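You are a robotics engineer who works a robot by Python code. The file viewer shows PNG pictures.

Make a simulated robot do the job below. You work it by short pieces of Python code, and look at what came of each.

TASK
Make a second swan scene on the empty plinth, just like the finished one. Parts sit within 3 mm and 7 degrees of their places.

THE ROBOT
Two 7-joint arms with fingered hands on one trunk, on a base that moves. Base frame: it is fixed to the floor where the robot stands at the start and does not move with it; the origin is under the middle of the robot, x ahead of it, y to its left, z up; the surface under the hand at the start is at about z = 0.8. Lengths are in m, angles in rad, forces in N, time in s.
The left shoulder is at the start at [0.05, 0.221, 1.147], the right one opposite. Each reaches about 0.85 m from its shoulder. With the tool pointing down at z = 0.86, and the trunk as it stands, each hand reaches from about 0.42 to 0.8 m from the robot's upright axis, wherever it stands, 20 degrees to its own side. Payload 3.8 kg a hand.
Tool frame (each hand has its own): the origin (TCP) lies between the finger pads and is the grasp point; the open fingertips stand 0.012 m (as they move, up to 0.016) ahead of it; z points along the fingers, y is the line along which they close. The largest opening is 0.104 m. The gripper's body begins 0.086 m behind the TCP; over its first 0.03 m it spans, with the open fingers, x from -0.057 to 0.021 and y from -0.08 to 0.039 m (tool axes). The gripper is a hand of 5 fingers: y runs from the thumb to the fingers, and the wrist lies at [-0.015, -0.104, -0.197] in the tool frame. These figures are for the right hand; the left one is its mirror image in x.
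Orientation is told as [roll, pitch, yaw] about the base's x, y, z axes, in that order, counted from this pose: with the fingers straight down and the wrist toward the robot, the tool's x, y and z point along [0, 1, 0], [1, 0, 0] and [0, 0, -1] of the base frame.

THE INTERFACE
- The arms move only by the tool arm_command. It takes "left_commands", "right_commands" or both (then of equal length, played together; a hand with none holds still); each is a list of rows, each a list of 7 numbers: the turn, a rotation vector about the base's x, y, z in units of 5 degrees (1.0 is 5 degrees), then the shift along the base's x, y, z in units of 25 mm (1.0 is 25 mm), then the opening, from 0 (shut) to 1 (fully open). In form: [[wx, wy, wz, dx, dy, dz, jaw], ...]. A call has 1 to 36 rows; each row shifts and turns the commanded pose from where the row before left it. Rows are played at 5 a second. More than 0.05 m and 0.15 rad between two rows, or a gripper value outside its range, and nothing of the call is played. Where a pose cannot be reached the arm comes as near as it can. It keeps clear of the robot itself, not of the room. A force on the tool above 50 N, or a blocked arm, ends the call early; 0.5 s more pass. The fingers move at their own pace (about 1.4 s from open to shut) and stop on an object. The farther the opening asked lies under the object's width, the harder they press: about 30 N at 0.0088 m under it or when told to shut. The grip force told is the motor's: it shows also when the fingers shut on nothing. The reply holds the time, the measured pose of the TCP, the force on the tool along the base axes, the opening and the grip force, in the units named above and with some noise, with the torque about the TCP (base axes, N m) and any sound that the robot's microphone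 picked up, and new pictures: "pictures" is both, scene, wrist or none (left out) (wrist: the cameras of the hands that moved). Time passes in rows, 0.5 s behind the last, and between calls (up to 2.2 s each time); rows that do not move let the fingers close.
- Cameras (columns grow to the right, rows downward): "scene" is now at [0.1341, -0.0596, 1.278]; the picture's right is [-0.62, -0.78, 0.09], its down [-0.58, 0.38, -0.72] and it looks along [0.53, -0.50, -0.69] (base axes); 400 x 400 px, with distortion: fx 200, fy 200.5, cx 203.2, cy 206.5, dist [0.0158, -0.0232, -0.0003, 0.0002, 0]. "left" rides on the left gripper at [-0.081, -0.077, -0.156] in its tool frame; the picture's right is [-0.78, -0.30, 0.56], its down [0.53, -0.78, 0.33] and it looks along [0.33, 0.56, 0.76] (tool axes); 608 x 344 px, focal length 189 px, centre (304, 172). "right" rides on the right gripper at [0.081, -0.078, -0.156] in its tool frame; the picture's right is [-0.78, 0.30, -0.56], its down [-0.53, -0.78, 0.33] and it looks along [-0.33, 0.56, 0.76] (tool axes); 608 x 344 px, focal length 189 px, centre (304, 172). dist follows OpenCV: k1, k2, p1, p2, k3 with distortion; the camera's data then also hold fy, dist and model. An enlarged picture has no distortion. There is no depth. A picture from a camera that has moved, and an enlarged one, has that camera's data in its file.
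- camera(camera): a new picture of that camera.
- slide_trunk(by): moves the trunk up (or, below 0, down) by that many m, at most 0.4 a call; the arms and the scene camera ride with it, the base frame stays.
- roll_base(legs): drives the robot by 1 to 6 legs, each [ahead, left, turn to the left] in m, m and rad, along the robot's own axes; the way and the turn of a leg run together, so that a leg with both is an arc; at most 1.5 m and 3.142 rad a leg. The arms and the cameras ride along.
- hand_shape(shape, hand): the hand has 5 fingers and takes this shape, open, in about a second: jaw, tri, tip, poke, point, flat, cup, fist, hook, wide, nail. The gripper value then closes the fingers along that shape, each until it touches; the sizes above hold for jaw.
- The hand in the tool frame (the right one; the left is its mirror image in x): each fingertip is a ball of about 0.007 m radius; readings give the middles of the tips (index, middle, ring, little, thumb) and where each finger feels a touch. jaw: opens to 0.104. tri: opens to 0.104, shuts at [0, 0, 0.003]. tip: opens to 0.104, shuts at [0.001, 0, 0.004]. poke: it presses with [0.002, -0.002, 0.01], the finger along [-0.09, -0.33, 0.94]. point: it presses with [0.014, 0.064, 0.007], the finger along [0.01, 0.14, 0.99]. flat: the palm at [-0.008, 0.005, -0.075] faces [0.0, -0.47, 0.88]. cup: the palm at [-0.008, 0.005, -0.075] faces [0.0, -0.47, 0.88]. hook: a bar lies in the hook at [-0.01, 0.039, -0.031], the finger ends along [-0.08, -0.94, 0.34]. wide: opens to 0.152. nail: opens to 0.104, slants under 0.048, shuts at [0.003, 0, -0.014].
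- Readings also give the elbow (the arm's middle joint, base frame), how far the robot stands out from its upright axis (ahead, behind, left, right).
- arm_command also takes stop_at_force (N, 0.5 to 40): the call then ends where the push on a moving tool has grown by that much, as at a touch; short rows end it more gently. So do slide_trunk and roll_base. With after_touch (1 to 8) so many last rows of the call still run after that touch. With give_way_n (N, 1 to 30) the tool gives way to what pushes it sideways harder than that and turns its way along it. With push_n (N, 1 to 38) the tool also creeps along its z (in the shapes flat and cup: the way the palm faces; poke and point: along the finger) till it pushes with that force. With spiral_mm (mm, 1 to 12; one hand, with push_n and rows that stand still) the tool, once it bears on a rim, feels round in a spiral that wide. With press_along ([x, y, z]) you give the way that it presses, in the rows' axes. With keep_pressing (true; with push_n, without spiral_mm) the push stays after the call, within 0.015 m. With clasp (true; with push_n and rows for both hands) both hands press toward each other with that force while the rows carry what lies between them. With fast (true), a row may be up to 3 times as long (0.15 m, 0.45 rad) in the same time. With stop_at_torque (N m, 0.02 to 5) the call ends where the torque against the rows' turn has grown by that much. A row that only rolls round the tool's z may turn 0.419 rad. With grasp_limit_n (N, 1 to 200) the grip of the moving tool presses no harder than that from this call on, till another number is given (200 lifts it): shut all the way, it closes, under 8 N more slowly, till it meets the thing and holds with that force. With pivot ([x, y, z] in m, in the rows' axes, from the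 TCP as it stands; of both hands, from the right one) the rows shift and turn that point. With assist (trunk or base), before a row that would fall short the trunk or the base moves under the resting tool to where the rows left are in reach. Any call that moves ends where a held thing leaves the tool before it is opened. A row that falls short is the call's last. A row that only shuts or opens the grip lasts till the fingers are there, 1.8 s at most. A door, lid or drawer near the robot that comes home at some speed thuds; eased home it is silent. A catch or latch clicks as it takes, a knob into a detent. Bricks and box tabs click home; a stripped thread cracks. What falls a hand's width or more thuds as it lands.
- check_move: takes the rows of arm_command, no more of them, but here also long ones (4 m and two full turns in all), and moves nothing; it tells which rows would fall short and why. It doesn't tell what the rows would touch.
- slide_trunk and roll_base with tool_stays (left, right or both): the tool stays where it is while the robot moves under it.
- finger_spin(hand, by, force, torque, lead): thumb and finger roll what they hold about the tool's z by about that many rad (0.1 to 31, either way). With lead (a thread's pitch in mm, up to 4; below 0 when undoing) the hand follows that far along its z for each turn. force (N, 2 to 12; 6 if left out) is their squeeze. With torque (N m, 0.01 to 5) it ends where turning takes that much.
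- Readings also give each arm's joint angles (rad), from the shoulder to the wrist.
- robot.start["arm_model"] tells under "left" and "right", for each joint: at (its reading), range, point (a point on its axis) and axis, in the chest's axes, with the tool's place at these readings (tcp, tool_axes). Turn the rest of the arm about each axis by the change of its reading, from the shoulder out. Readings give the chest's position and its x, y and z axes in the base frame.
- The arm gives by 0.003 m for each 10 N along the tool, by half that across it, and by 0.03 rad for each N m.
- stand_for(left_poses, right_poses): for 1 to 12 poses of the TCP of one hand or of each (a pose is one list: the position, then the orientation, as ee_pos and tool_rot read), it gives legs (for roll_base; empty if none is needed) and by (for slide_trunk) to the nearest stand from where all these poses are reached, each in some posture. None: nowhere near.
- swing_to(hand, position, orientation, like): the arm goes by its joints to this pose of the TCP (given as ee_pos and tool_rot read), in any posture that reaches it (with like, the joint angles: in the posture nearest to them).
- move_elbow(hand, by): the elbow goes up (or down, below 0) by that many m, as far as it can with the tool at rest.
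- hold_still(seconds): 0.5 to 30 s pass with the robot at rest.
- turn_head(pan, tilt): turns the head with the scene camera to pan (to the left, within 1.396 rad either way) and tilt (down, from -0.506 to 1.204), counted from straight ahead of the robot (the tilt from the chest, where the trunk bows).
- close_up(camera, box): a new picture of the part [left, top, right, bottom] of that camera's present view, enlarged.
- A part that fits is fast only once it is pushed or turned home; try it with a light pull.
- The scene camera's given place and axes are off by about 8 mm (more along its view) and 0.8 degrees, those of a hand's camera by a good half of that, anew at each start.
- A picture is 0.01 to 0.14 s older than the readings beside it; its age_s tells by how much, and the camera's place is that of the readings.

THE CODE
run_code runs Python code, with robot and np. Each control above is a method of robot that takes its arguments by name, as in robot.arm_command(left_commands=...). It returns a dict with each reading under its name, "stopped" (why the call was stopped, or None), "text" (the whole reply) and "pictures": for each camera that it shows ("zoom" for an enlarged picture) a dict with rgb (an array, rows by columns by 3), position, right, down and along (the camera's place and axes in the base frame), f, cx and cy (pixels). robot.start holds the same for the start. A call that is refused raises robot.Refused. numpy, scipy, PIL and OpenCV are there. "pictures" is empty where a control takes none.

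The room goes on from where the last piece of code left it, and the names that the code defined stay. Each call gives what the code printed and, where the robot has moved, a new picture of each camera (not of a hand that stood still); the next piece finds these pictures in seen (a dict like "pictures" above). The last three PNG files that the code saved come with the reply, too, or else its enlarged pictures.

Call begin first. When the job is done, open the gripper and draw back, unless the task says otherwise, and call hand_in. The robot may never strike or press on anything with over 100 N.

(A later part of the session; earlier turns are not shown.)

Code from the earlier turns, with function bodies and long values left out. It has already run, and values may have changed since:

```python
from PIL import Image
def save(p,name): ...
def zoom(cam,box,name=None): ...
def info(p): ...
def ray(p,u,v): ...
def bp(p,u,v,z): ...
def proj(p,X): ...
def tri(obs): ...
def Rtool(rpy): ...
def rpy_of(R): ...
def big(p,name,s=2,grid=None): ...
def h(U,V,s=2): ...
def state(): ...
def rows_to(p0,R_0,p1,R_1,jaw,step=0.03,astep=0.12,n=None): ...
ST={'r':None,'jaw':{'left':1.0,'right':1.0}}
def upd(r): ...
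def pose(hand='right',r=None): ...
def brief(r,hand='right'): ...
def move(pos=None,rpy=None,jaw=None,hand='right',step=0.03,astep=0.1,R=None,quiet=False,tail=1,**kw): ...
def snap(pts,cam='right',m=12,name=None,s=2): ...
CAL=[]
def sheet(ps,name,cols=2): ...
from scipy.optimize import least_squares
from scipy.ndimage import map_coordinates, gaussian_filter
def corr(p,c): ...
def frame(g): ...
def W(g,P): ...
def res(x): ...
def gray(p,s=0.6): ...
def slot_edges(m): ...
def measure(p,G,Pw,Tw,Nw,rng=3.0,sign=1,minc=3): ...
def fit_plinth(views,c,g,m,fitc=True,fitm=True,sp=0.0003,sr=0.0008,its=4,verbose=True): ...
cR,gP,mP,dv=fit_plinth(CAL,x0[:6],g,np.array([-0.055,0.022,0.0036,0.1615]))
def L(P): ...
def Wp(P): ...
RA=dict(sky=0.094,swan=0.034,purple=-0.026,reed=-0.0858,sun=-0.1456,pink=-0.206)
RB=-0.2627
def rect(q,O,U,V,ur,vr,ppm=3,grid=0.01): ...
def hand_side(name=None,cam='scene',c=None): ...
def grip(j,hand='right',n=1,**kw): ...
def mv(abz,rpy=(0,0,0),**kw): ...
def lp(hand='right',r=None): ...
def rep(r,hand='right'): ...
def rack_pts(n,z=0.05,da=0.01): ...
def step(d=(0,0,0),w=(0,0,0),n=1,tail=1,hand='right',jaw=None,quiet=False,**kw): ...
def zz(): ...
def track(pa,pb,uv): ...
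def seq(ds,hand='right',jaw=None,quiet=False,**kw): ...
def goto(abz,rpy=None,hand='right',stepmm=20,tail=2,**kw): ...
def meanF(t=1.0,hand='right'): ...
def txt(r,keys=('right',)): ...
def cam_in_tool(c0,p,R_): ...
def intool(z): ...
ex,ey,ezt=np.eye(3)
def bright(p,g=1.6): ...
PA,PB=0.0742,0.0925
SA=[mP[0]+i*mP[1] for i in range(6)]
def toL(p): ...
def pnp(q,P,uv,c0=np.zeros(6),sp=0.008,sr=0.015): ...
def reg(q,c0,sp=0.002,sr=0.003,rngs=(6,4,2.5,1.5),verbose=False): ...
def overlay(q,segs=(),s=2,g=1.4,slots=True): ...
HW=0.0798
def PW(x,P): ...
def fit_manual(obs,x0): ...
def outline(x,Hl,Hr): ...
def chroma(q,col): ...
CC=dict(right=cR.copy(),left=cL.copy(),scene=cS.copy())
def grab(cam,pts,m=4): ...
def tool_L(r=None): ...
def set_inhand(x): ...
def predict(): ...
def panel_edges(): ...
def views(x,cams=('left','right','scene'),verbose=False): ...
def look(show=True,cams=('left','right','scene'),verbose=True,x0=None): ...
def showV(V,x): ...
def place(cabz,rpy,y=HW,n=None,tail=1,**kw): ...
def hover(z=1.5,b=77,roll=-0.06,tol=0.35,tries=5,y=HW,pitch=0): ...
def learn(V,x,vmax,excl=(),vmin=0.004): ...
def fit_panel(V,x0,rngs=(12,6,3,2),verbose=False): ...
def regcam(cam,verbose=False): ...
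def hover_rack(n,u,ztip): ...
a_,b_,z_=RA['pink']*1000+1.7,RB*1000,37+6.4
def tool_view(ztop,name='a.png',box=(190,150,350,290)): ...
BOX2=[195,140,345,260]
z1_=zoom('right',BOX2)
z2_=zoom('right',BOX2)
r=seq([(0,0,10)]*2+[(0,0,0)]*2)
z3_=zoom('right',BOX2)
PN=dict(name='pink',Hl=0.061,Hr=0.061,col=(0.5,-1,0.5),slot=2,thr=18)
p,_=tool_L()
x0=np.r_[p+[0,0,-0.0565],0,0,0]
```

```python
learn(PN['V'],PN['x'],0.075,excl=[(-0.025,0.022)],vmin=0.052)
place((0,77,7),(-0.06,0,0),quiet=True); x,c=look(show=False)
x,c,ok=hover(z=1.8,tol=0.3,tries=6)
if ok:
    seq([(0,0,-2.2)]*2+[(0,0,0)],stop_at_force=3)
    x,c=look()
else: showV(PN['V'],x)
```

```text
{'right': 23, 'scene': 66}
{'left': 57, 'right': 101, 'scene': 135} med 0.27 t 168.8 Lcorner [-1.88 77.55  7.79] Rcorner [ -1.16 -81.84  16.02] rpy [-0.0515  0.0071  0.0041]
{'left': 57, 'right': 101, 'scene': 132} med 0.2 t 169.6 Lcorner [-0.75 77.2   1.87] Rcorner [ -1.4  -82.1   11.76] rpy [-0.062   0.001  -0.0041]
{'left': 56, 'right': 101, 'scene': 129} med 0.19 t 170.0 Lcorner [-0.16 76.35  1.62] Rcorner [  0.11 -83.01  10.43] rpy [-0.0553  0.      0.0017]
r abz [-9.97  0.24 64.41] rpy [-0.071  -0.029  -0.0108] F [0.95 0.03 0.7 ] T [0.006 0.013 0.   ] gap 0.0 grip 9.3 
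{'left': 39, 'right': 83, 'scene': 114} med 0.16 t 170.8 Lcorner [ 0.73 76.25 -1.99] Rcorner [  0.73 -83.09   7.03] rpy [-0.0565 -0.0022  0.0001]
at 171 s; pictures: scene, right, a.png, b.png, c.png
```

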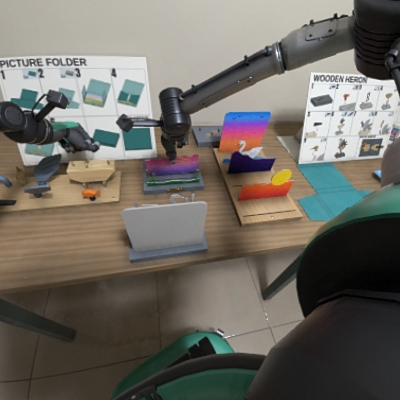

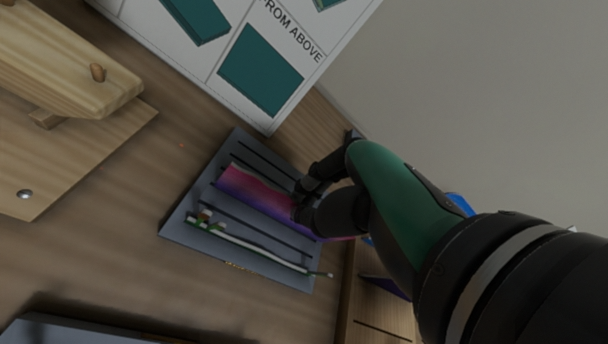

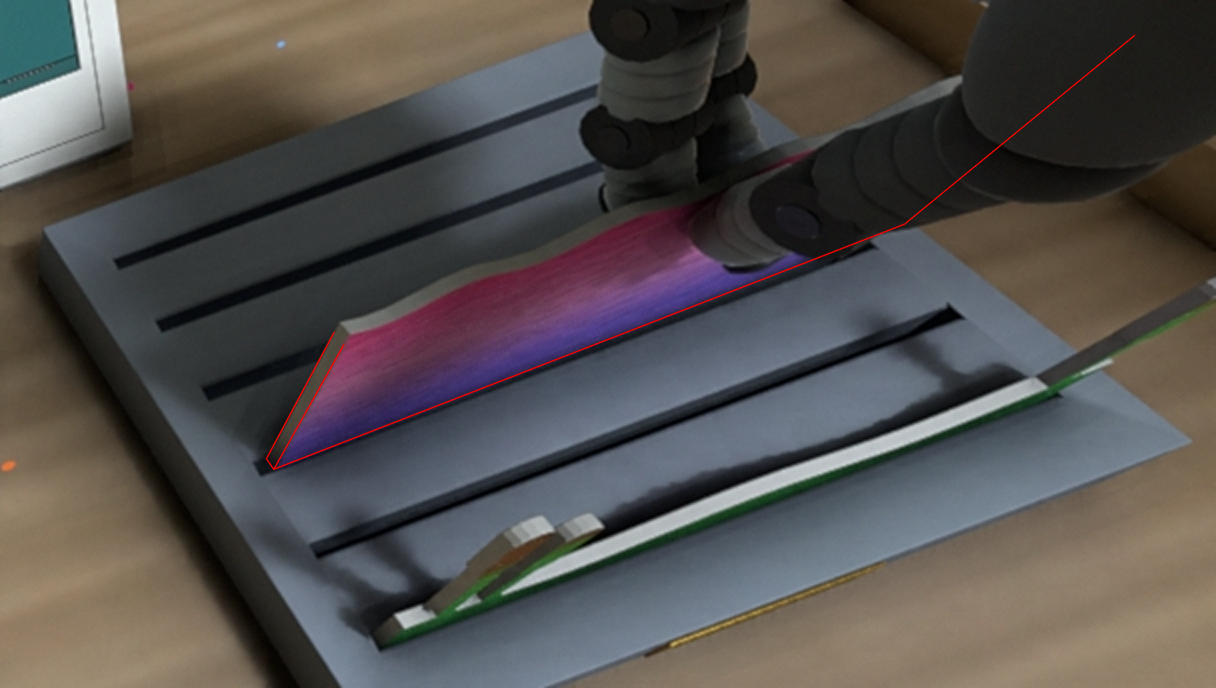

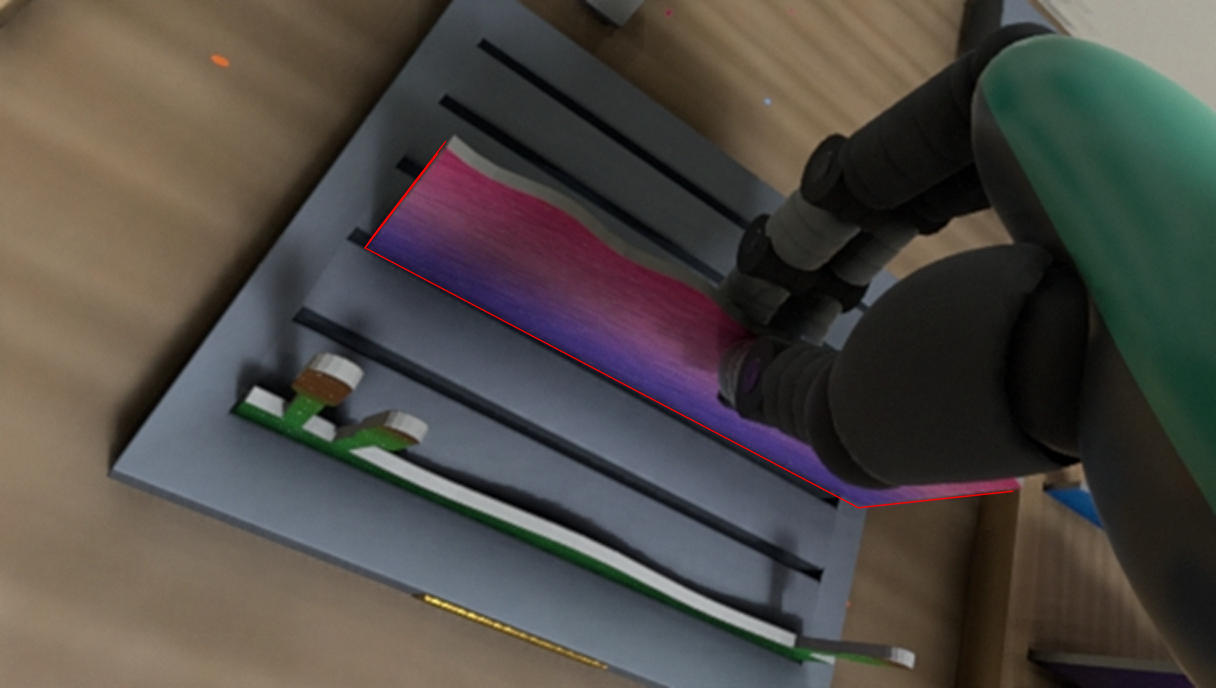

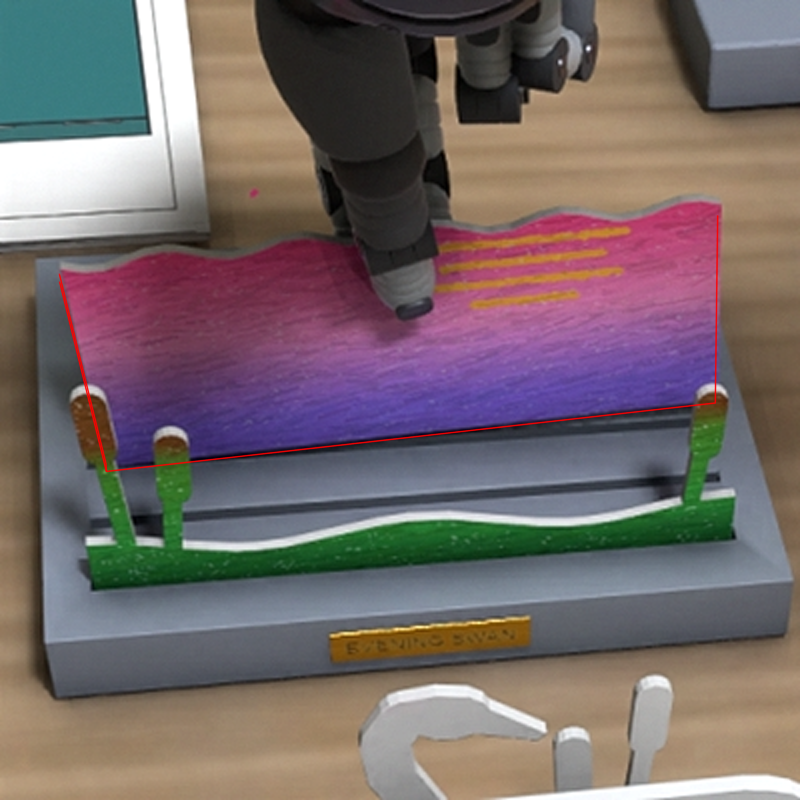

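```python
def finish(aoff=0.2,depth=-5.5):
    place((aoff,79.2,depth+1),(-0.05,0,0),n=2,stop_at_force=4); x,c=look(show=False)
    if c[0,2]>(depth+3.2)/1000: print('corner not going in'); showV(PN['V'],x); return False
    for i in range(4):
        if c[1,1]>-0.0803 and c[0,1]<0.0812: break
        place((aoff,79.9,depth),(-0.05,0,0),n=1,stop_at_force=4); x,c=look(show=False)
    else: showV(PN['V'],x); return False
    place((aoff,79.9,depth-1),(0,0,0),n=3,stop_at_force=4); x,c=look()
    return c[:,2].max()<-0.003
print(finish())
```

```text
r abz [-10.25   3.34  59.91] rpy [-0.061  -0.029  -0.0128] F [-0.47 -0.17 -0.1 ] T [ 0.022 -0.003  0.02 ] gap 0.0 grip 9.0 
{'left': 17, 'right': 62, 'scene': 97} med 0.13 t 171.6 Lcorner [ 0.91 79.99 -4.85] Rcorner [  0.86 -79.42   2.94] rpy [-0.0488  0.0004 -0.0003]
r abz [-12.21  -0.04  54.01] rpy [-0.015  -0.024  -0.0128] F [1.19 0.54 0.1 ] T [ 0.014 -0.038  0.01 ] gap 0.0 grip 9.2 
{'left': 12, 'right': 47, 'scene': 75} med 0.15 t 172.9 Lcorner [ 0.22 80.06 -6.89] Rcorner [ -0.45 -79.54  -5.51] rpy [-0.0087 -0.0159 -0.004 ]
True
at 173 s; pictures: scene, right, a.png, b.png, c.png
```

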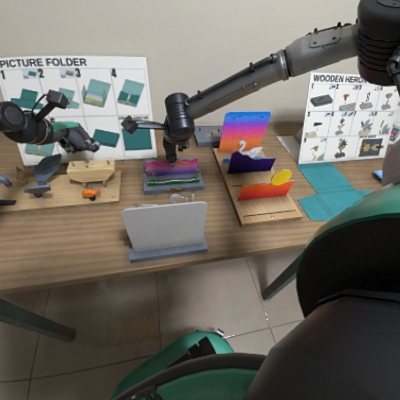

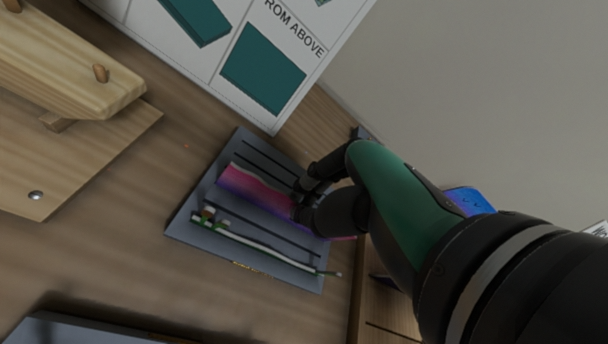

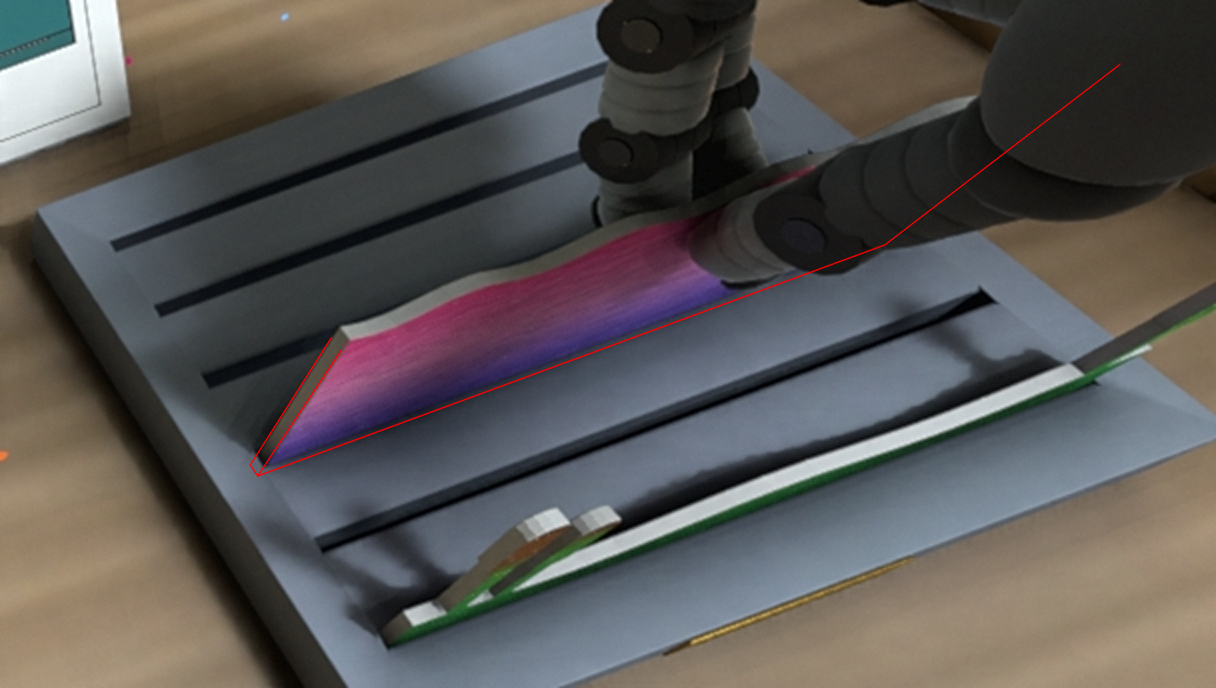

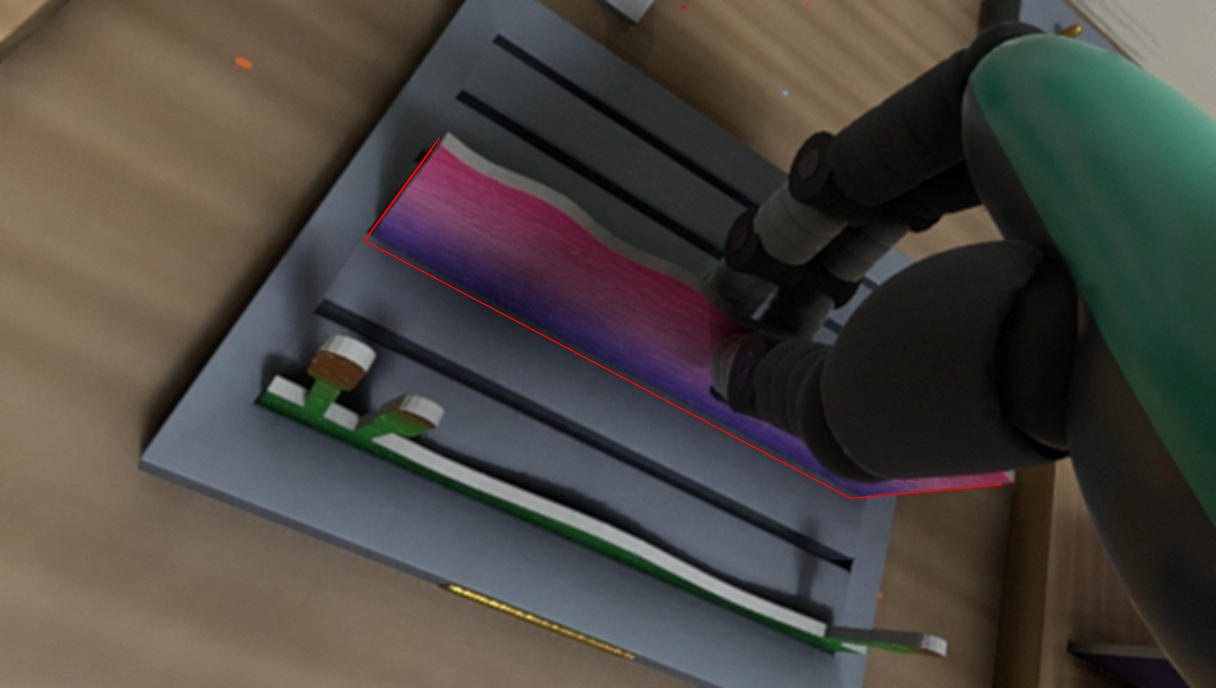

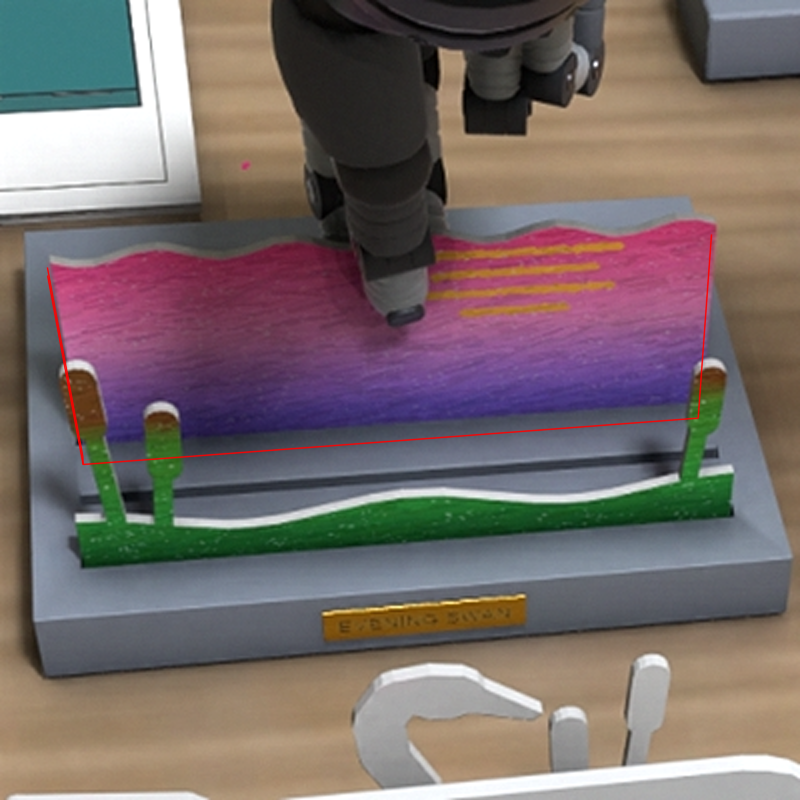

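```python
def seat(open_=0.13,lift=25):
    r=seq([(0,0,-1.5)]*8+[(0,0,0)],stop_at_force=3)
    x,c=look(show=False); xs=x.copy()
    if c[:,2].max()>-0.009: print('not deep enough'); showV(PN['V'],x); return
    r=grip(open_,n=3); rep(r); print(r.get('right_touch'))
    r=seq([(0,0,lift/5)]*5+[(0,0,0)],stop_at_force=4)
    x,c=look(x0=xs); DONE[PN['name']]=dict(PN)
DONE={}
seat()
```

```text
r abz [-10.7   -0.98  46.61] rpy [-0.017  -0.024  -0.0128] F [ 0.51 -0.24  0.4 ] T [-0.003 -0.022  0.02 ] gap 0.0 grip 9.0 stopped in row 7 (right hand): the force on the tool changed by as much as was asked; the commanded pose now lies on the row's line, as far along as the tool got
{'left': 10, 'right': 44, 'scene': 78} med 0.11 t 174.9 Lcorner [  0.75  79.22 -13.92] Rcorner [  0.24 -80.37 -12.36] rpy [-0.0098 -0.0186 -0.003 ]
r abz [-11.12  -0.71  46.71] rpy [-0.015  -0.024  -0.0128] F [-0.08 -0.67  0.  ] T [-0.009 -0.003  0.02 ] gap 0.0148 grip 0.0 
None
r abz [-12.1   -0.64  72.91] rpy [-0.015  -0.024  -0.0128] F [ 0.97 -0.61 -0.8 ] T [ 0.016 -0.015 -0.03 ] gap 0.0148 grip 0.0 
{'left': 11, 'right': 27, 'scene': 78} med 0.11 t 178.2 Lcorner [  0.8   79.13 -14.13] Rcorner [  0.24 -80.46 -12.58] rpy [-0.0097 -0.0128 -0.0034]
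at 178 s; pictures: scene, right, a.png, b.png, c.png
```

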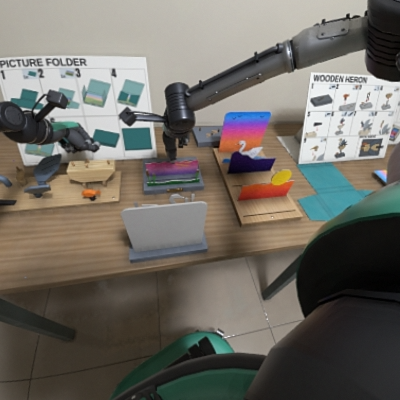

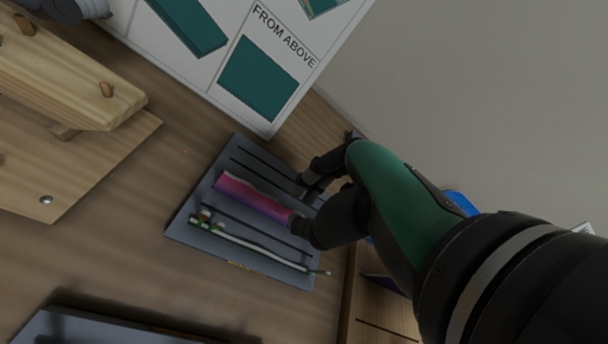

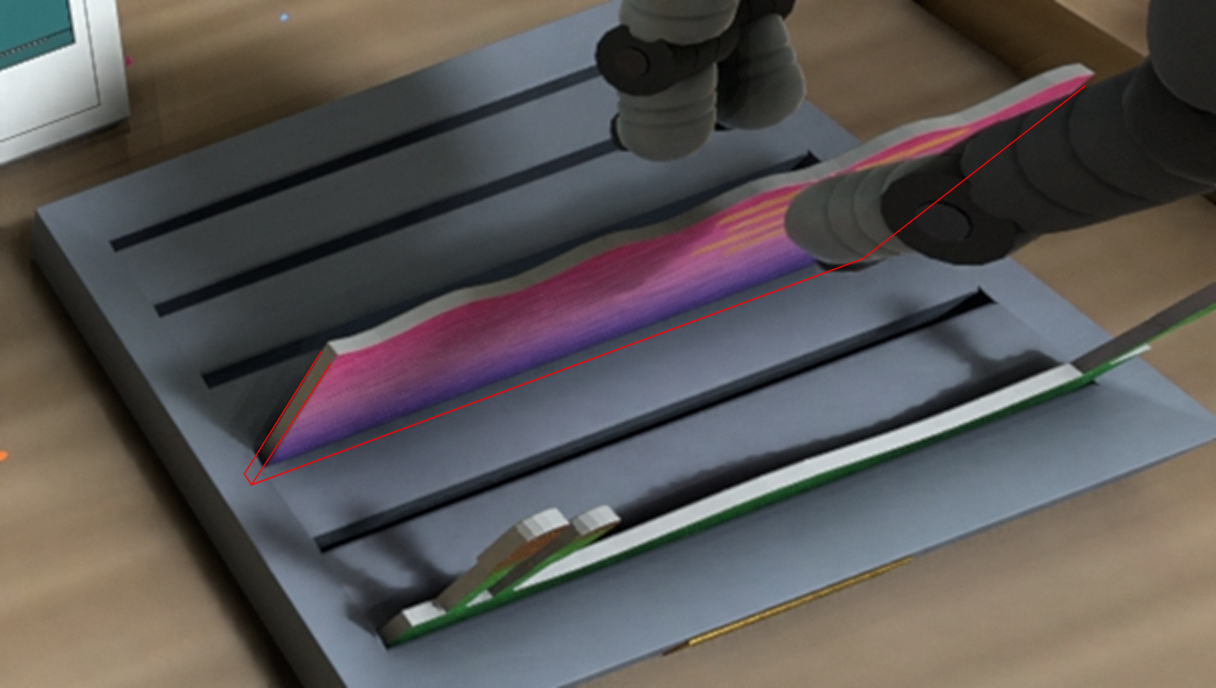

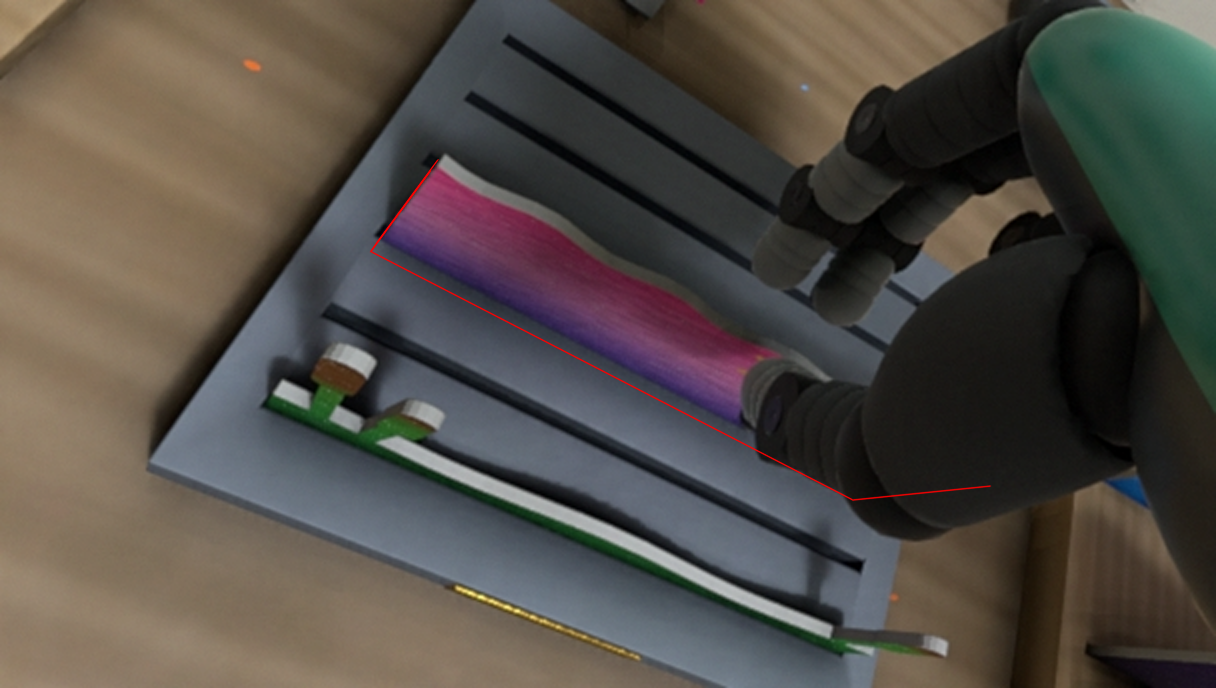

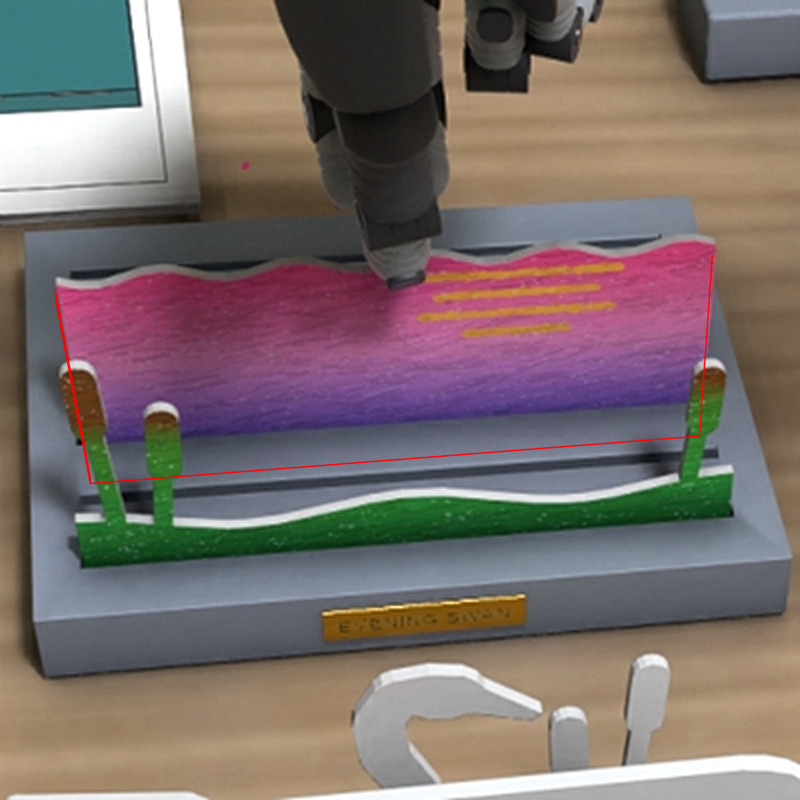

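```python
def outline_edges(o):
    E=[]
    for b in np.linspace(-0.088,0.088,30):
        E.append(([o[0],b,0],[0,1,0],[1,0,0])); E.append(([o[1],b,0],[0,1,0],[-1,0,0]))
    for a in np.linspace(-0.07,0.07,30):
        E.append(([a,o[2],0],[1,0,0],[0,1,0])); E.append(([a,o[3],0],[1,0,0],[0,-1,0]))
    return [np.array(e,float) for e in zip(*E)]
def blue(q): return gaussian_filter(np.asarray(q['rgb'],float)[...,2],0.6)
OL=np.array([-PA,PA,-PB,PB]); QC=[]
for p in CAL:
    q=toL(p); QC.append(corr(q,reg(q,cR,rngs=(4,3,2,1.5))))
for it in range(3):
    P,T,N=outline_edges(OL); M=[measure(q,blue(q),P,T,N,rng=3) for q in QC]
    s=least_squares(lambda o:np.concatenate([((proj(q,outline_edges(o)[0])-m[0])*m[1]).sum(1)[m[2]] for q,m in zip(QC,M)]),OL,loss='cauchy',f_scale=0.4,x_scale=0.001); OL=s.x
print(OL,np.median(np.abs(s.fun)))
USED={0,2}
def reg(q,c0,sp=0.002,sr=0.003,rngs=(6,4,2.5,1.5),verbose=False):
    G=gray(q); Bc=blue(q); c=np.array(c0,float); P1,T1,N1=slot_edges(mP); P2,T2,N2=outline_edges(OL)
    idx=np.round((P1[:,0]-SA[0])/mP[1]).astype(int); keep=~np.isin(idx,list(USED)); P1,T1,N1=P1[keep],T1[keep],N1[keep]
    P=np.vstack([P1,P2])
    for rng in rngs:
        qq=corr(q,c); uv,n,ok=[np.concatenate([a,b]) for a,b in zip(measure(qq,G,P1,T1,N1,rng=rng,minc=1.5) if len(P1) else (np.zeros((0,2)),np.zeros((0,2)),np.zeros(0,bool)),measure(qq,Bc,P2,T2,N2,rng=rng,minc=2.5))]
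        o=uv+n*2.5; col=np.stack([map_coordinates(np.asarray(q['rgb'],float)[...,k],[o[:,1],o[:,0]],order=1,mode='nearest') for k in range(3)],1)
        ok&=(col[:,2]>col[:,0]*1.02)&(col[:,2]>=col[:,1]*0.97)&(col[:,2]<col[:,0]*1.6)&(col.mean(1)>22)&(col[:,1]>col[:,0]*0.98)
        f=lambda c_:np.r_[((proj(corr(q,c_),P)-uv)*n).sum(1)[ok],(c_-c0)/np.array([sp]*3+[sr]*3)*0.4]
        s=least_squares(f,c,x_scale=0.001,loss='cauchy',f_scale=max(0.35,rng/5)); c=s.x
    if verbose: print('reg n',ok[:len(P1)].sum(),ok[len(P1):].sum(),'med',np.median(np.abs(s.fun[:-6])).round(3),'dc',((c-c0)*1000).round(1))
    return c
def views(x,cams=('left','right','scene'),verbose=False):
    pts=np.vstack([[[aa,b,0] for aa in (-0.075,0.075) for b in(-0.093,0.093)],PW(x,[[0,s*HW,z] for s in(1,-1) for z in (0,min(PN['Hl'],PN.get('Hv',0.07)))])])
    V={}
    for cam in cams:
        q=grab(cam,pts,m=3); c=reg(q,CC[cam],rngs=(3,2,1.5) if cam=='scene' else (5,3,2,1.5),sp=0.0012,sr=0.002,verbose=verbose); V[cam]=corr(q,c); PN.setdefault('c',{})[cam]=c
    return V
def chroma(q,col):
    I=np.asarray(q['rgb'],float); I=gaussian_filter(I,(0.7,0.7,0))
    return (I@np.atleast_2d(np.array(col,float)).T).min(2)/(I.sum(2)+25)*300
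V=views(PN['x'],verbose=True); print(fit_panel(V,PN['x'],verbose=True))
for k in ('left','scene'): CC[k]=PN['c'][k]
goto((-11,0,185),(0,0,0.002),stepmm=25,tail=0)
a_,b_,z_=RA['swan']*1000+1.7,RB*1000-33,50+6.4
goto((a_-5,b_,185),(0,0,0.002),stepmm=25,tail=1)
goto((a_,b_,85),(0,0,0.002),stepmm=12,stop_at_force=3)
goto((a_,b_,z_),(0,0,0.002),stepmm=8,stop_at_force=3); print(ST['r'].get('right_touch'))
tool_view(-0.003)
```

```text
[-0.0741  0.0745 -0.0928  0.0927] 0.09989674621242356
reg n 119 97 med 0.104 dc [ 1.1 -0.5  1.   0.3  1.5  1.2]
reg n 90 86 med 0.1 dc [-0.1  0.8  0.4  0.4  0.   0.1]
reg n 43 103 med 0.194 dc [-0.  -0.1 -3.2 -1.   0.7 -0.3]
{'left': 12, 'right': 28, 'scene': 70} med 0.11[-0.0104 -0.0002 -0.0133 -0.0068 -0.0173 -0.0006]
r abz [-10.49  -0.37 185.21] rpy [ 0.001  -0.002  -0.0048] F [-0.63 -0.02  0.4 ] T [ 0.013 -0.006 -0.04 ] gap 0.0148 grip 0.0 
r abz [  32.34 -296.34  184.71] rpy [ 0.003  -0.003   0.0032] F [ 0.55 -0.33 -0.1 ] T [ 0.006  0.013 -0.01 ] gap 0.0148 grip 0.0 
r abz [  33.94 -294.9    86.91] rpy [0.004  0.005  0.0052] F [-0.38  0.18  1.1 ] T [0.015 0.016 0.01 ] gap 0.0148 grip 0.0 
r abz [  35.58 -295.9    54.81] rpy [-0.006  -0.001   0.0042] F [0.69 0.15 1.2 ] T [-0.023  0.034 -0.01 ] gap 0.0148 grip 0.0 
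None
at 189 s; pictures: scene, right, a.png
```

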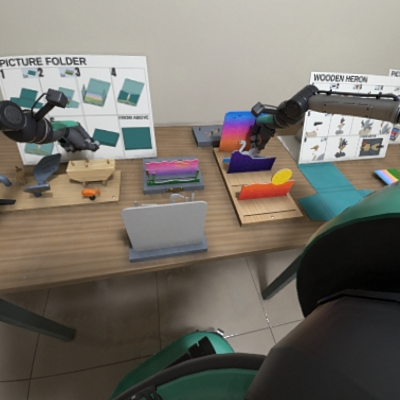

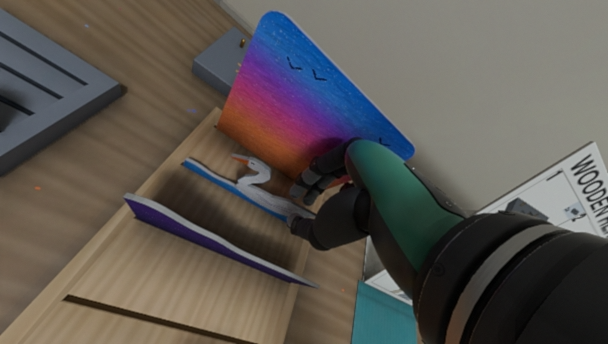

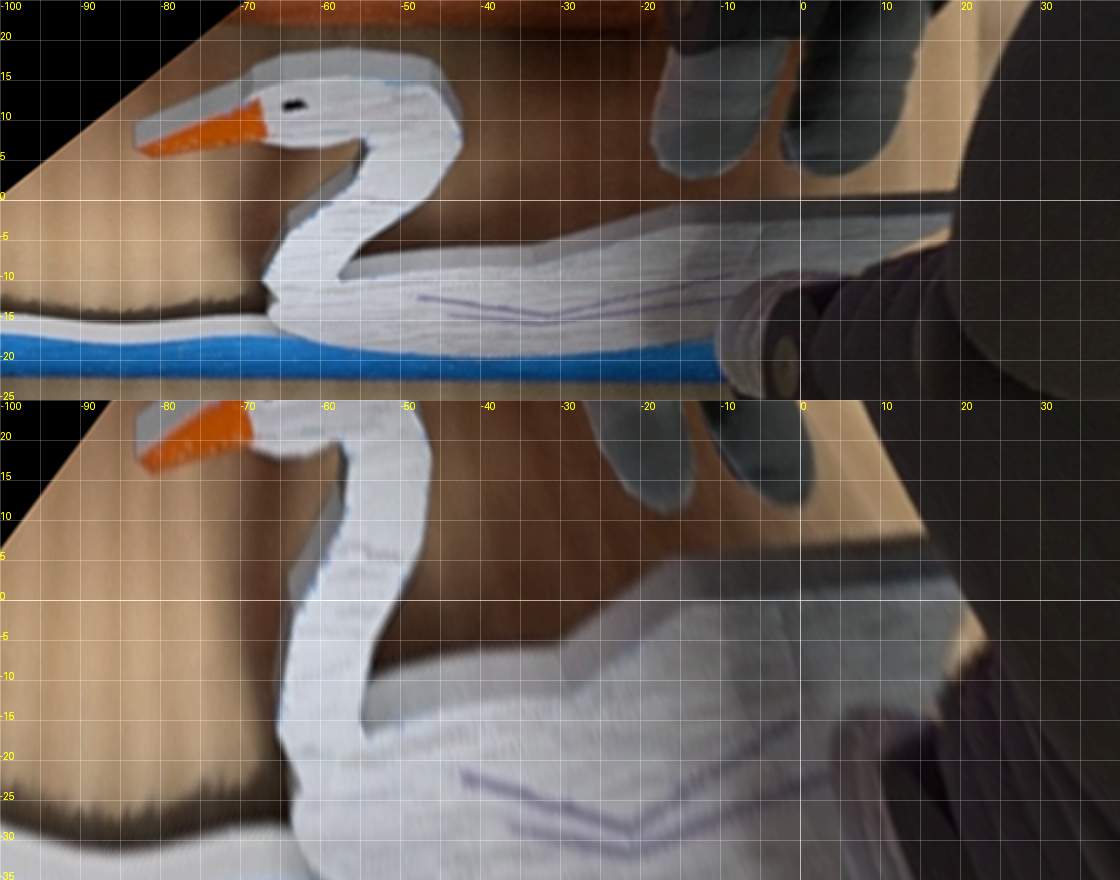

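```python
def take(box=(170,135,340,260),lim=9):
    r=grip(0.0,n=2,grasp_limit_n=lim); rep(r); print(r.get('right_touch'))
    zs_=[zoom('right',box)]
    r=seq([(0,0,3)]*7+[(0,0,0)],stop_at_force=8); print(r.get('right_touch'))
    zs_.append(zoom('right',box))
    if not r['stopped']:
        r=seq([(0,0,8)]*2+[(0,0,0)]*2); print(r.get('right_touch'))
    zs_.append(zoom('right',box))
    Image.fromarray(np.vstack([bright(z,1.3) for z in zs_])).save('a.png')
take()
```

```text
r abz [  35.71 -295.96   54.81] rpy [-0.006  -0.001   0.0042] F [0.15 0.16 0.7 ] T [-0.037 -0.045  0.   ] gap 0.0 grip 8.6 
[[0.009, -0.0001, 0.0045], [-0.0094, -0.0001, 0.0028], None, None, [0.0003, -0.0028, 0.0031]]
r abz [  36.21 -296.74   77.31] rpy [-0.006  -0.002   0.0042] F [0.27 0.42 0.2 ] T [-0.012 -0.026  0.01 ] gap 0.0 grip 9.6 
[[0.0088, 0.0, 0.0046], [-0.009, 0.0, 0.0023], None, None, [0.0, -0.0023, 0.0031]]
r abz [  35.98 -296.39   92.21] rpy [-0.006  -0.001   0.0042] F [-0.02 -0.54  0.1 ] T [-0.015 -0.016  0.   ] gap 0.0 grip 9.3 
[[0.0091, -0.0005, 0.0033], [-0.0097, -0.0003, 0.0029], None, None, [-0.0002, -0.0028, 0.0024]]
at 194 s; pictures: scene, right, a.png
```

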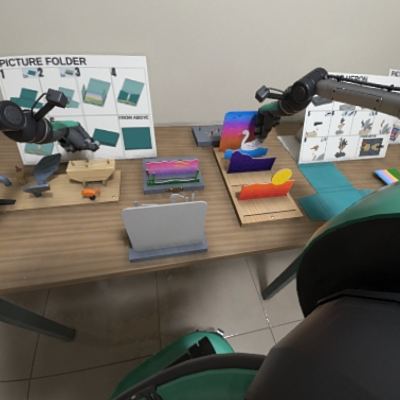

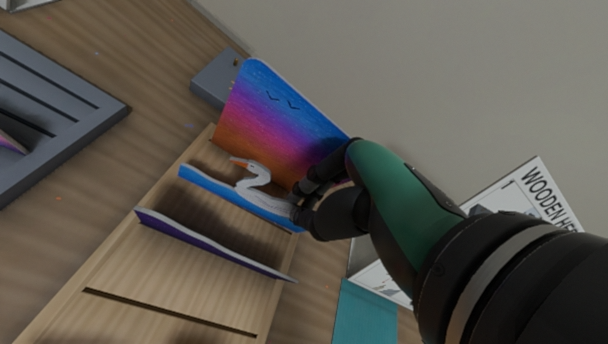

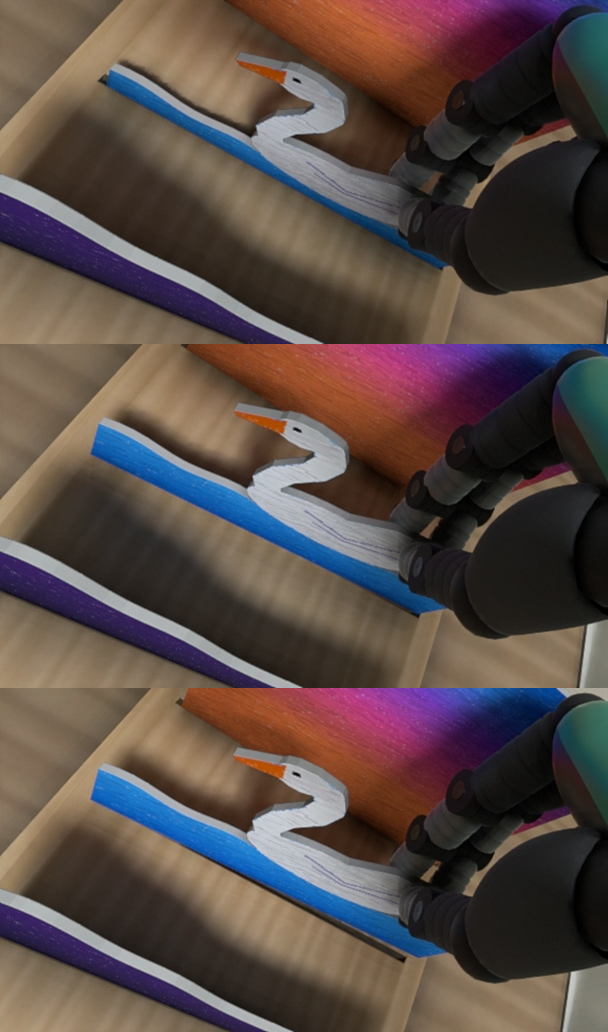

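```python
goto((34,-296,195),(0,0,0.002),stepmm=25,tail=0)
goto((-33,-33,180),(0,0,-0.03),stepmm=28,tail=0)
goto((-33,-33,142),(0,0,-0.03),stepmm=15,stop_at_force=4)
PN=dict(name='swan',Hl=0.029,Hr=0.029,col=[(-1,0.5,0.5),(0,-1.6,1.6)],slot=1,thr=45)
p,_=tool_L(); x0=np.r_[p+[-0.001,0.033,-0.072],0,0,0.02]
V=views(x0,verbose=True); x=fit_panel(V,x0,rngs=(20,12,6,3,2),verbose=True); set_inhand(x)
x,c=look()
```

```text
r abz [  33.86 -294.4   194.31] rpy [0.     0.002  0.0002] F [ 0.26 -0.12  0.4 ] T [0.   0.   0.05] gap 0.0 grip 9.5 
r abz [-32.95 -32.74 179.51] rpy [ 0.001  -0.002  -0.0278] F [ 0.3  -0.53 -0.6 ] T [ 0.007 -0.019  0.02 ] gap 0.0 grip 9.2 
r abz [-33.32 -35.22 144.11] rpy [ 0.001  -0.002  -0.0278] F [-0.09 -0.03  0.  ] T [ 0.033 -0.062 -0.01 ] gap 0.0 grip 8.9 
reg n 131 107 med 0.102 dc [ 0.  -0.2 -0.1 -0.5 -0.3  0.3]
reg n 95 93 med 0.102 dc [-2.5  1.5 -0.4 -0.9  0.2  1. ]
reg n 31 80 med 0.096 dc [ 0.3  5.4  1.2  8.5 -0.8  2.5]
{'left': 68, 'right': 76, 'scene': 78} med 0.24{'left': 68, 'right': 76, 'scene': 78} med 0.29 t 199.7 Lcorner [-8.6  80.26 69.41] Rcorner [ -2.98 -79.23  71.39] rpy [-0.0124  0.0036  0.0352]
at 200 s; pictures: scene, right, a.png, b.png, c.png
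```

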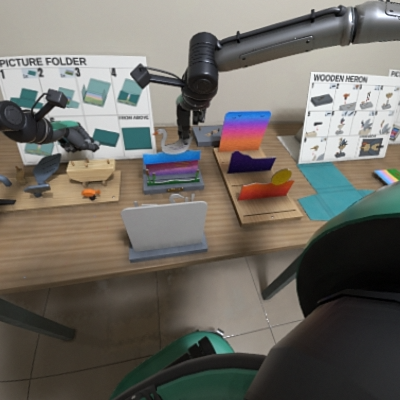

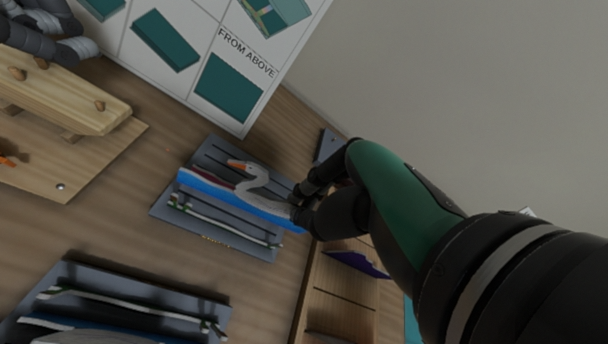

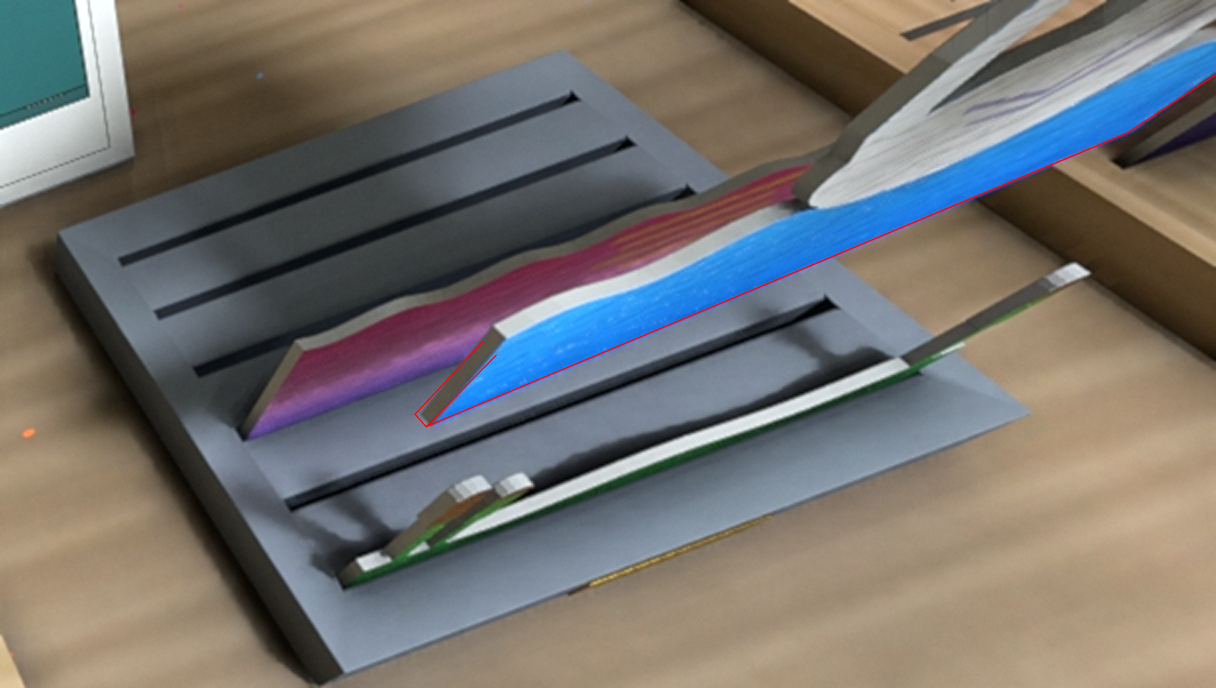

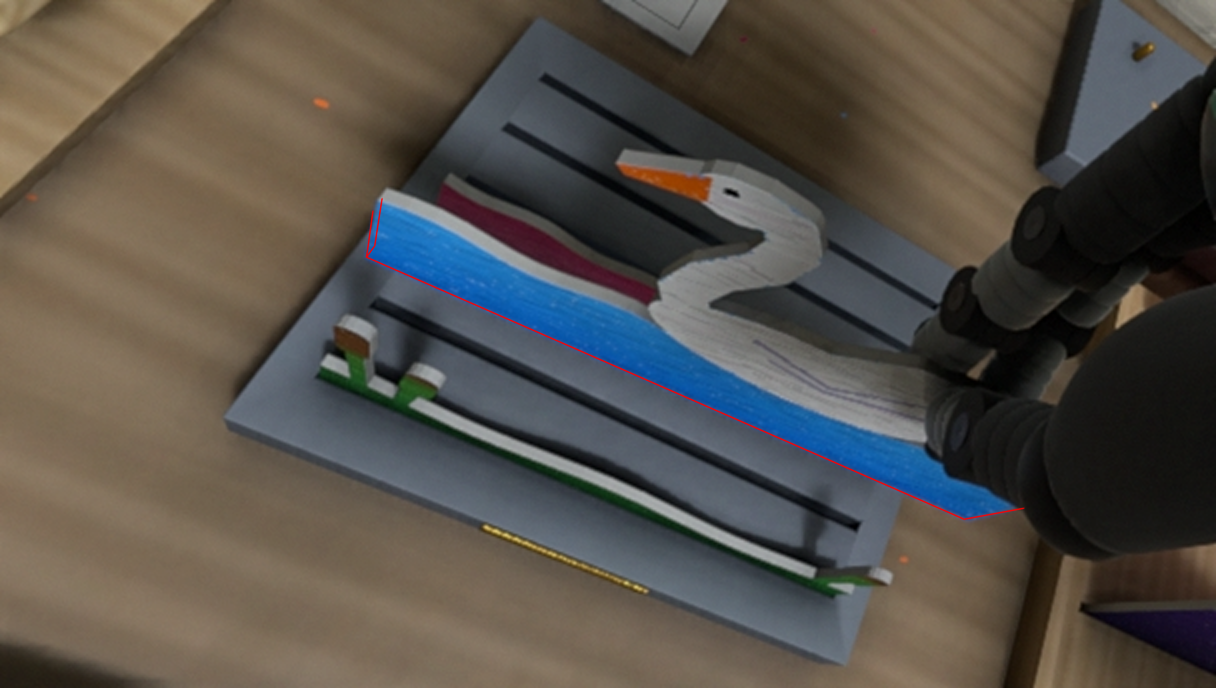

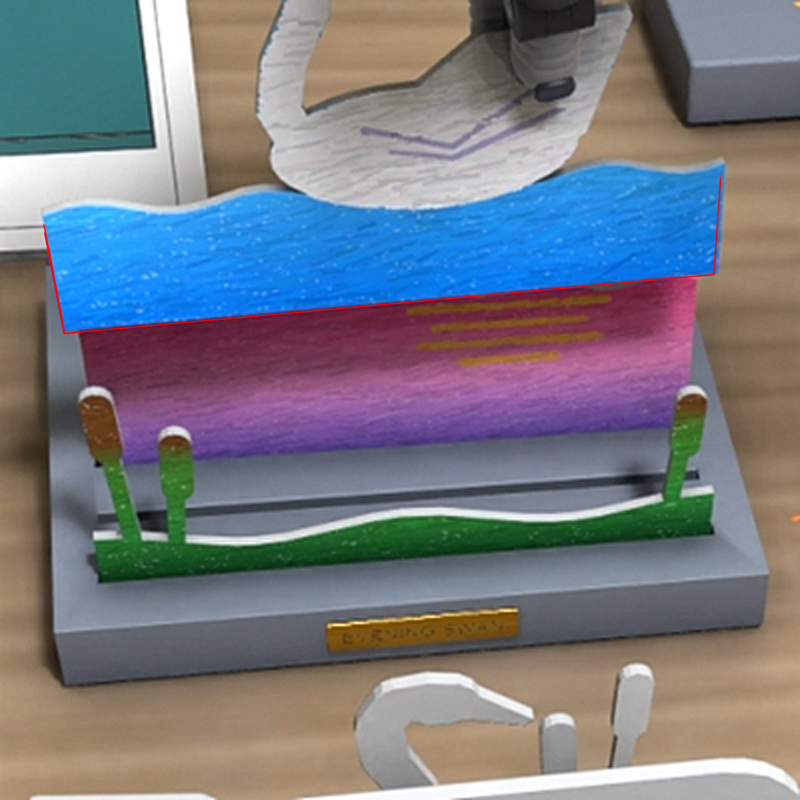

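```python
place((0,77,62),(-0.03,-0.03,0),quiet=True); x,c=look(show=False)
place((0,77,15),(-0.05,-0.03,0),stop_at_force=3); 
PN['Hl']=0.032;PN['Hr']=0.032
x,c=look(show=False)
V=PN['V']
hp=PW(x,[[0,0.055,0.075],[0,0.055,0.105],[0,0.005,0.075],[0,0.005,0.105],[0,0.08,0.0]])
H_={k:corr(grab(k,hp,m=5),PN['c'][k]) for k in('left','right')}
for k,n in zip(H_,('a.png','b.png')): Image.fromarray(overlay(H_[k],outline(x,0.032,0.032),slots=False)).save(n)
```

```text
{'left': 73, 'right': 76, 'scene': 78} med 0.26 t 200.3 Lcorner [ 0.68 76.66 61.48] Rcorner [ -0.32 -82.86  66.64] rpy [-0.0323 -0.0035 -0.0062]
r abz [-32.32 -34.75  94.41] rpy [-0.03   -0.059  -0.0588] F [ 0.63  0.02 -0.1 ] T [-0.018 -0.038  0.02 ] gap 0.0 grip 8.9 
{'left': 69, 'right': 75, 'scene': 55} med 0.29 t 202.6 Lcorner [-0.09 78.37 15.07] Rcorner [  1.19 -81.09  21.54] rpy [-0.0406 -0.0553  0.0103]
at 203 s; pictures: scene, right, a.png, b.png
```

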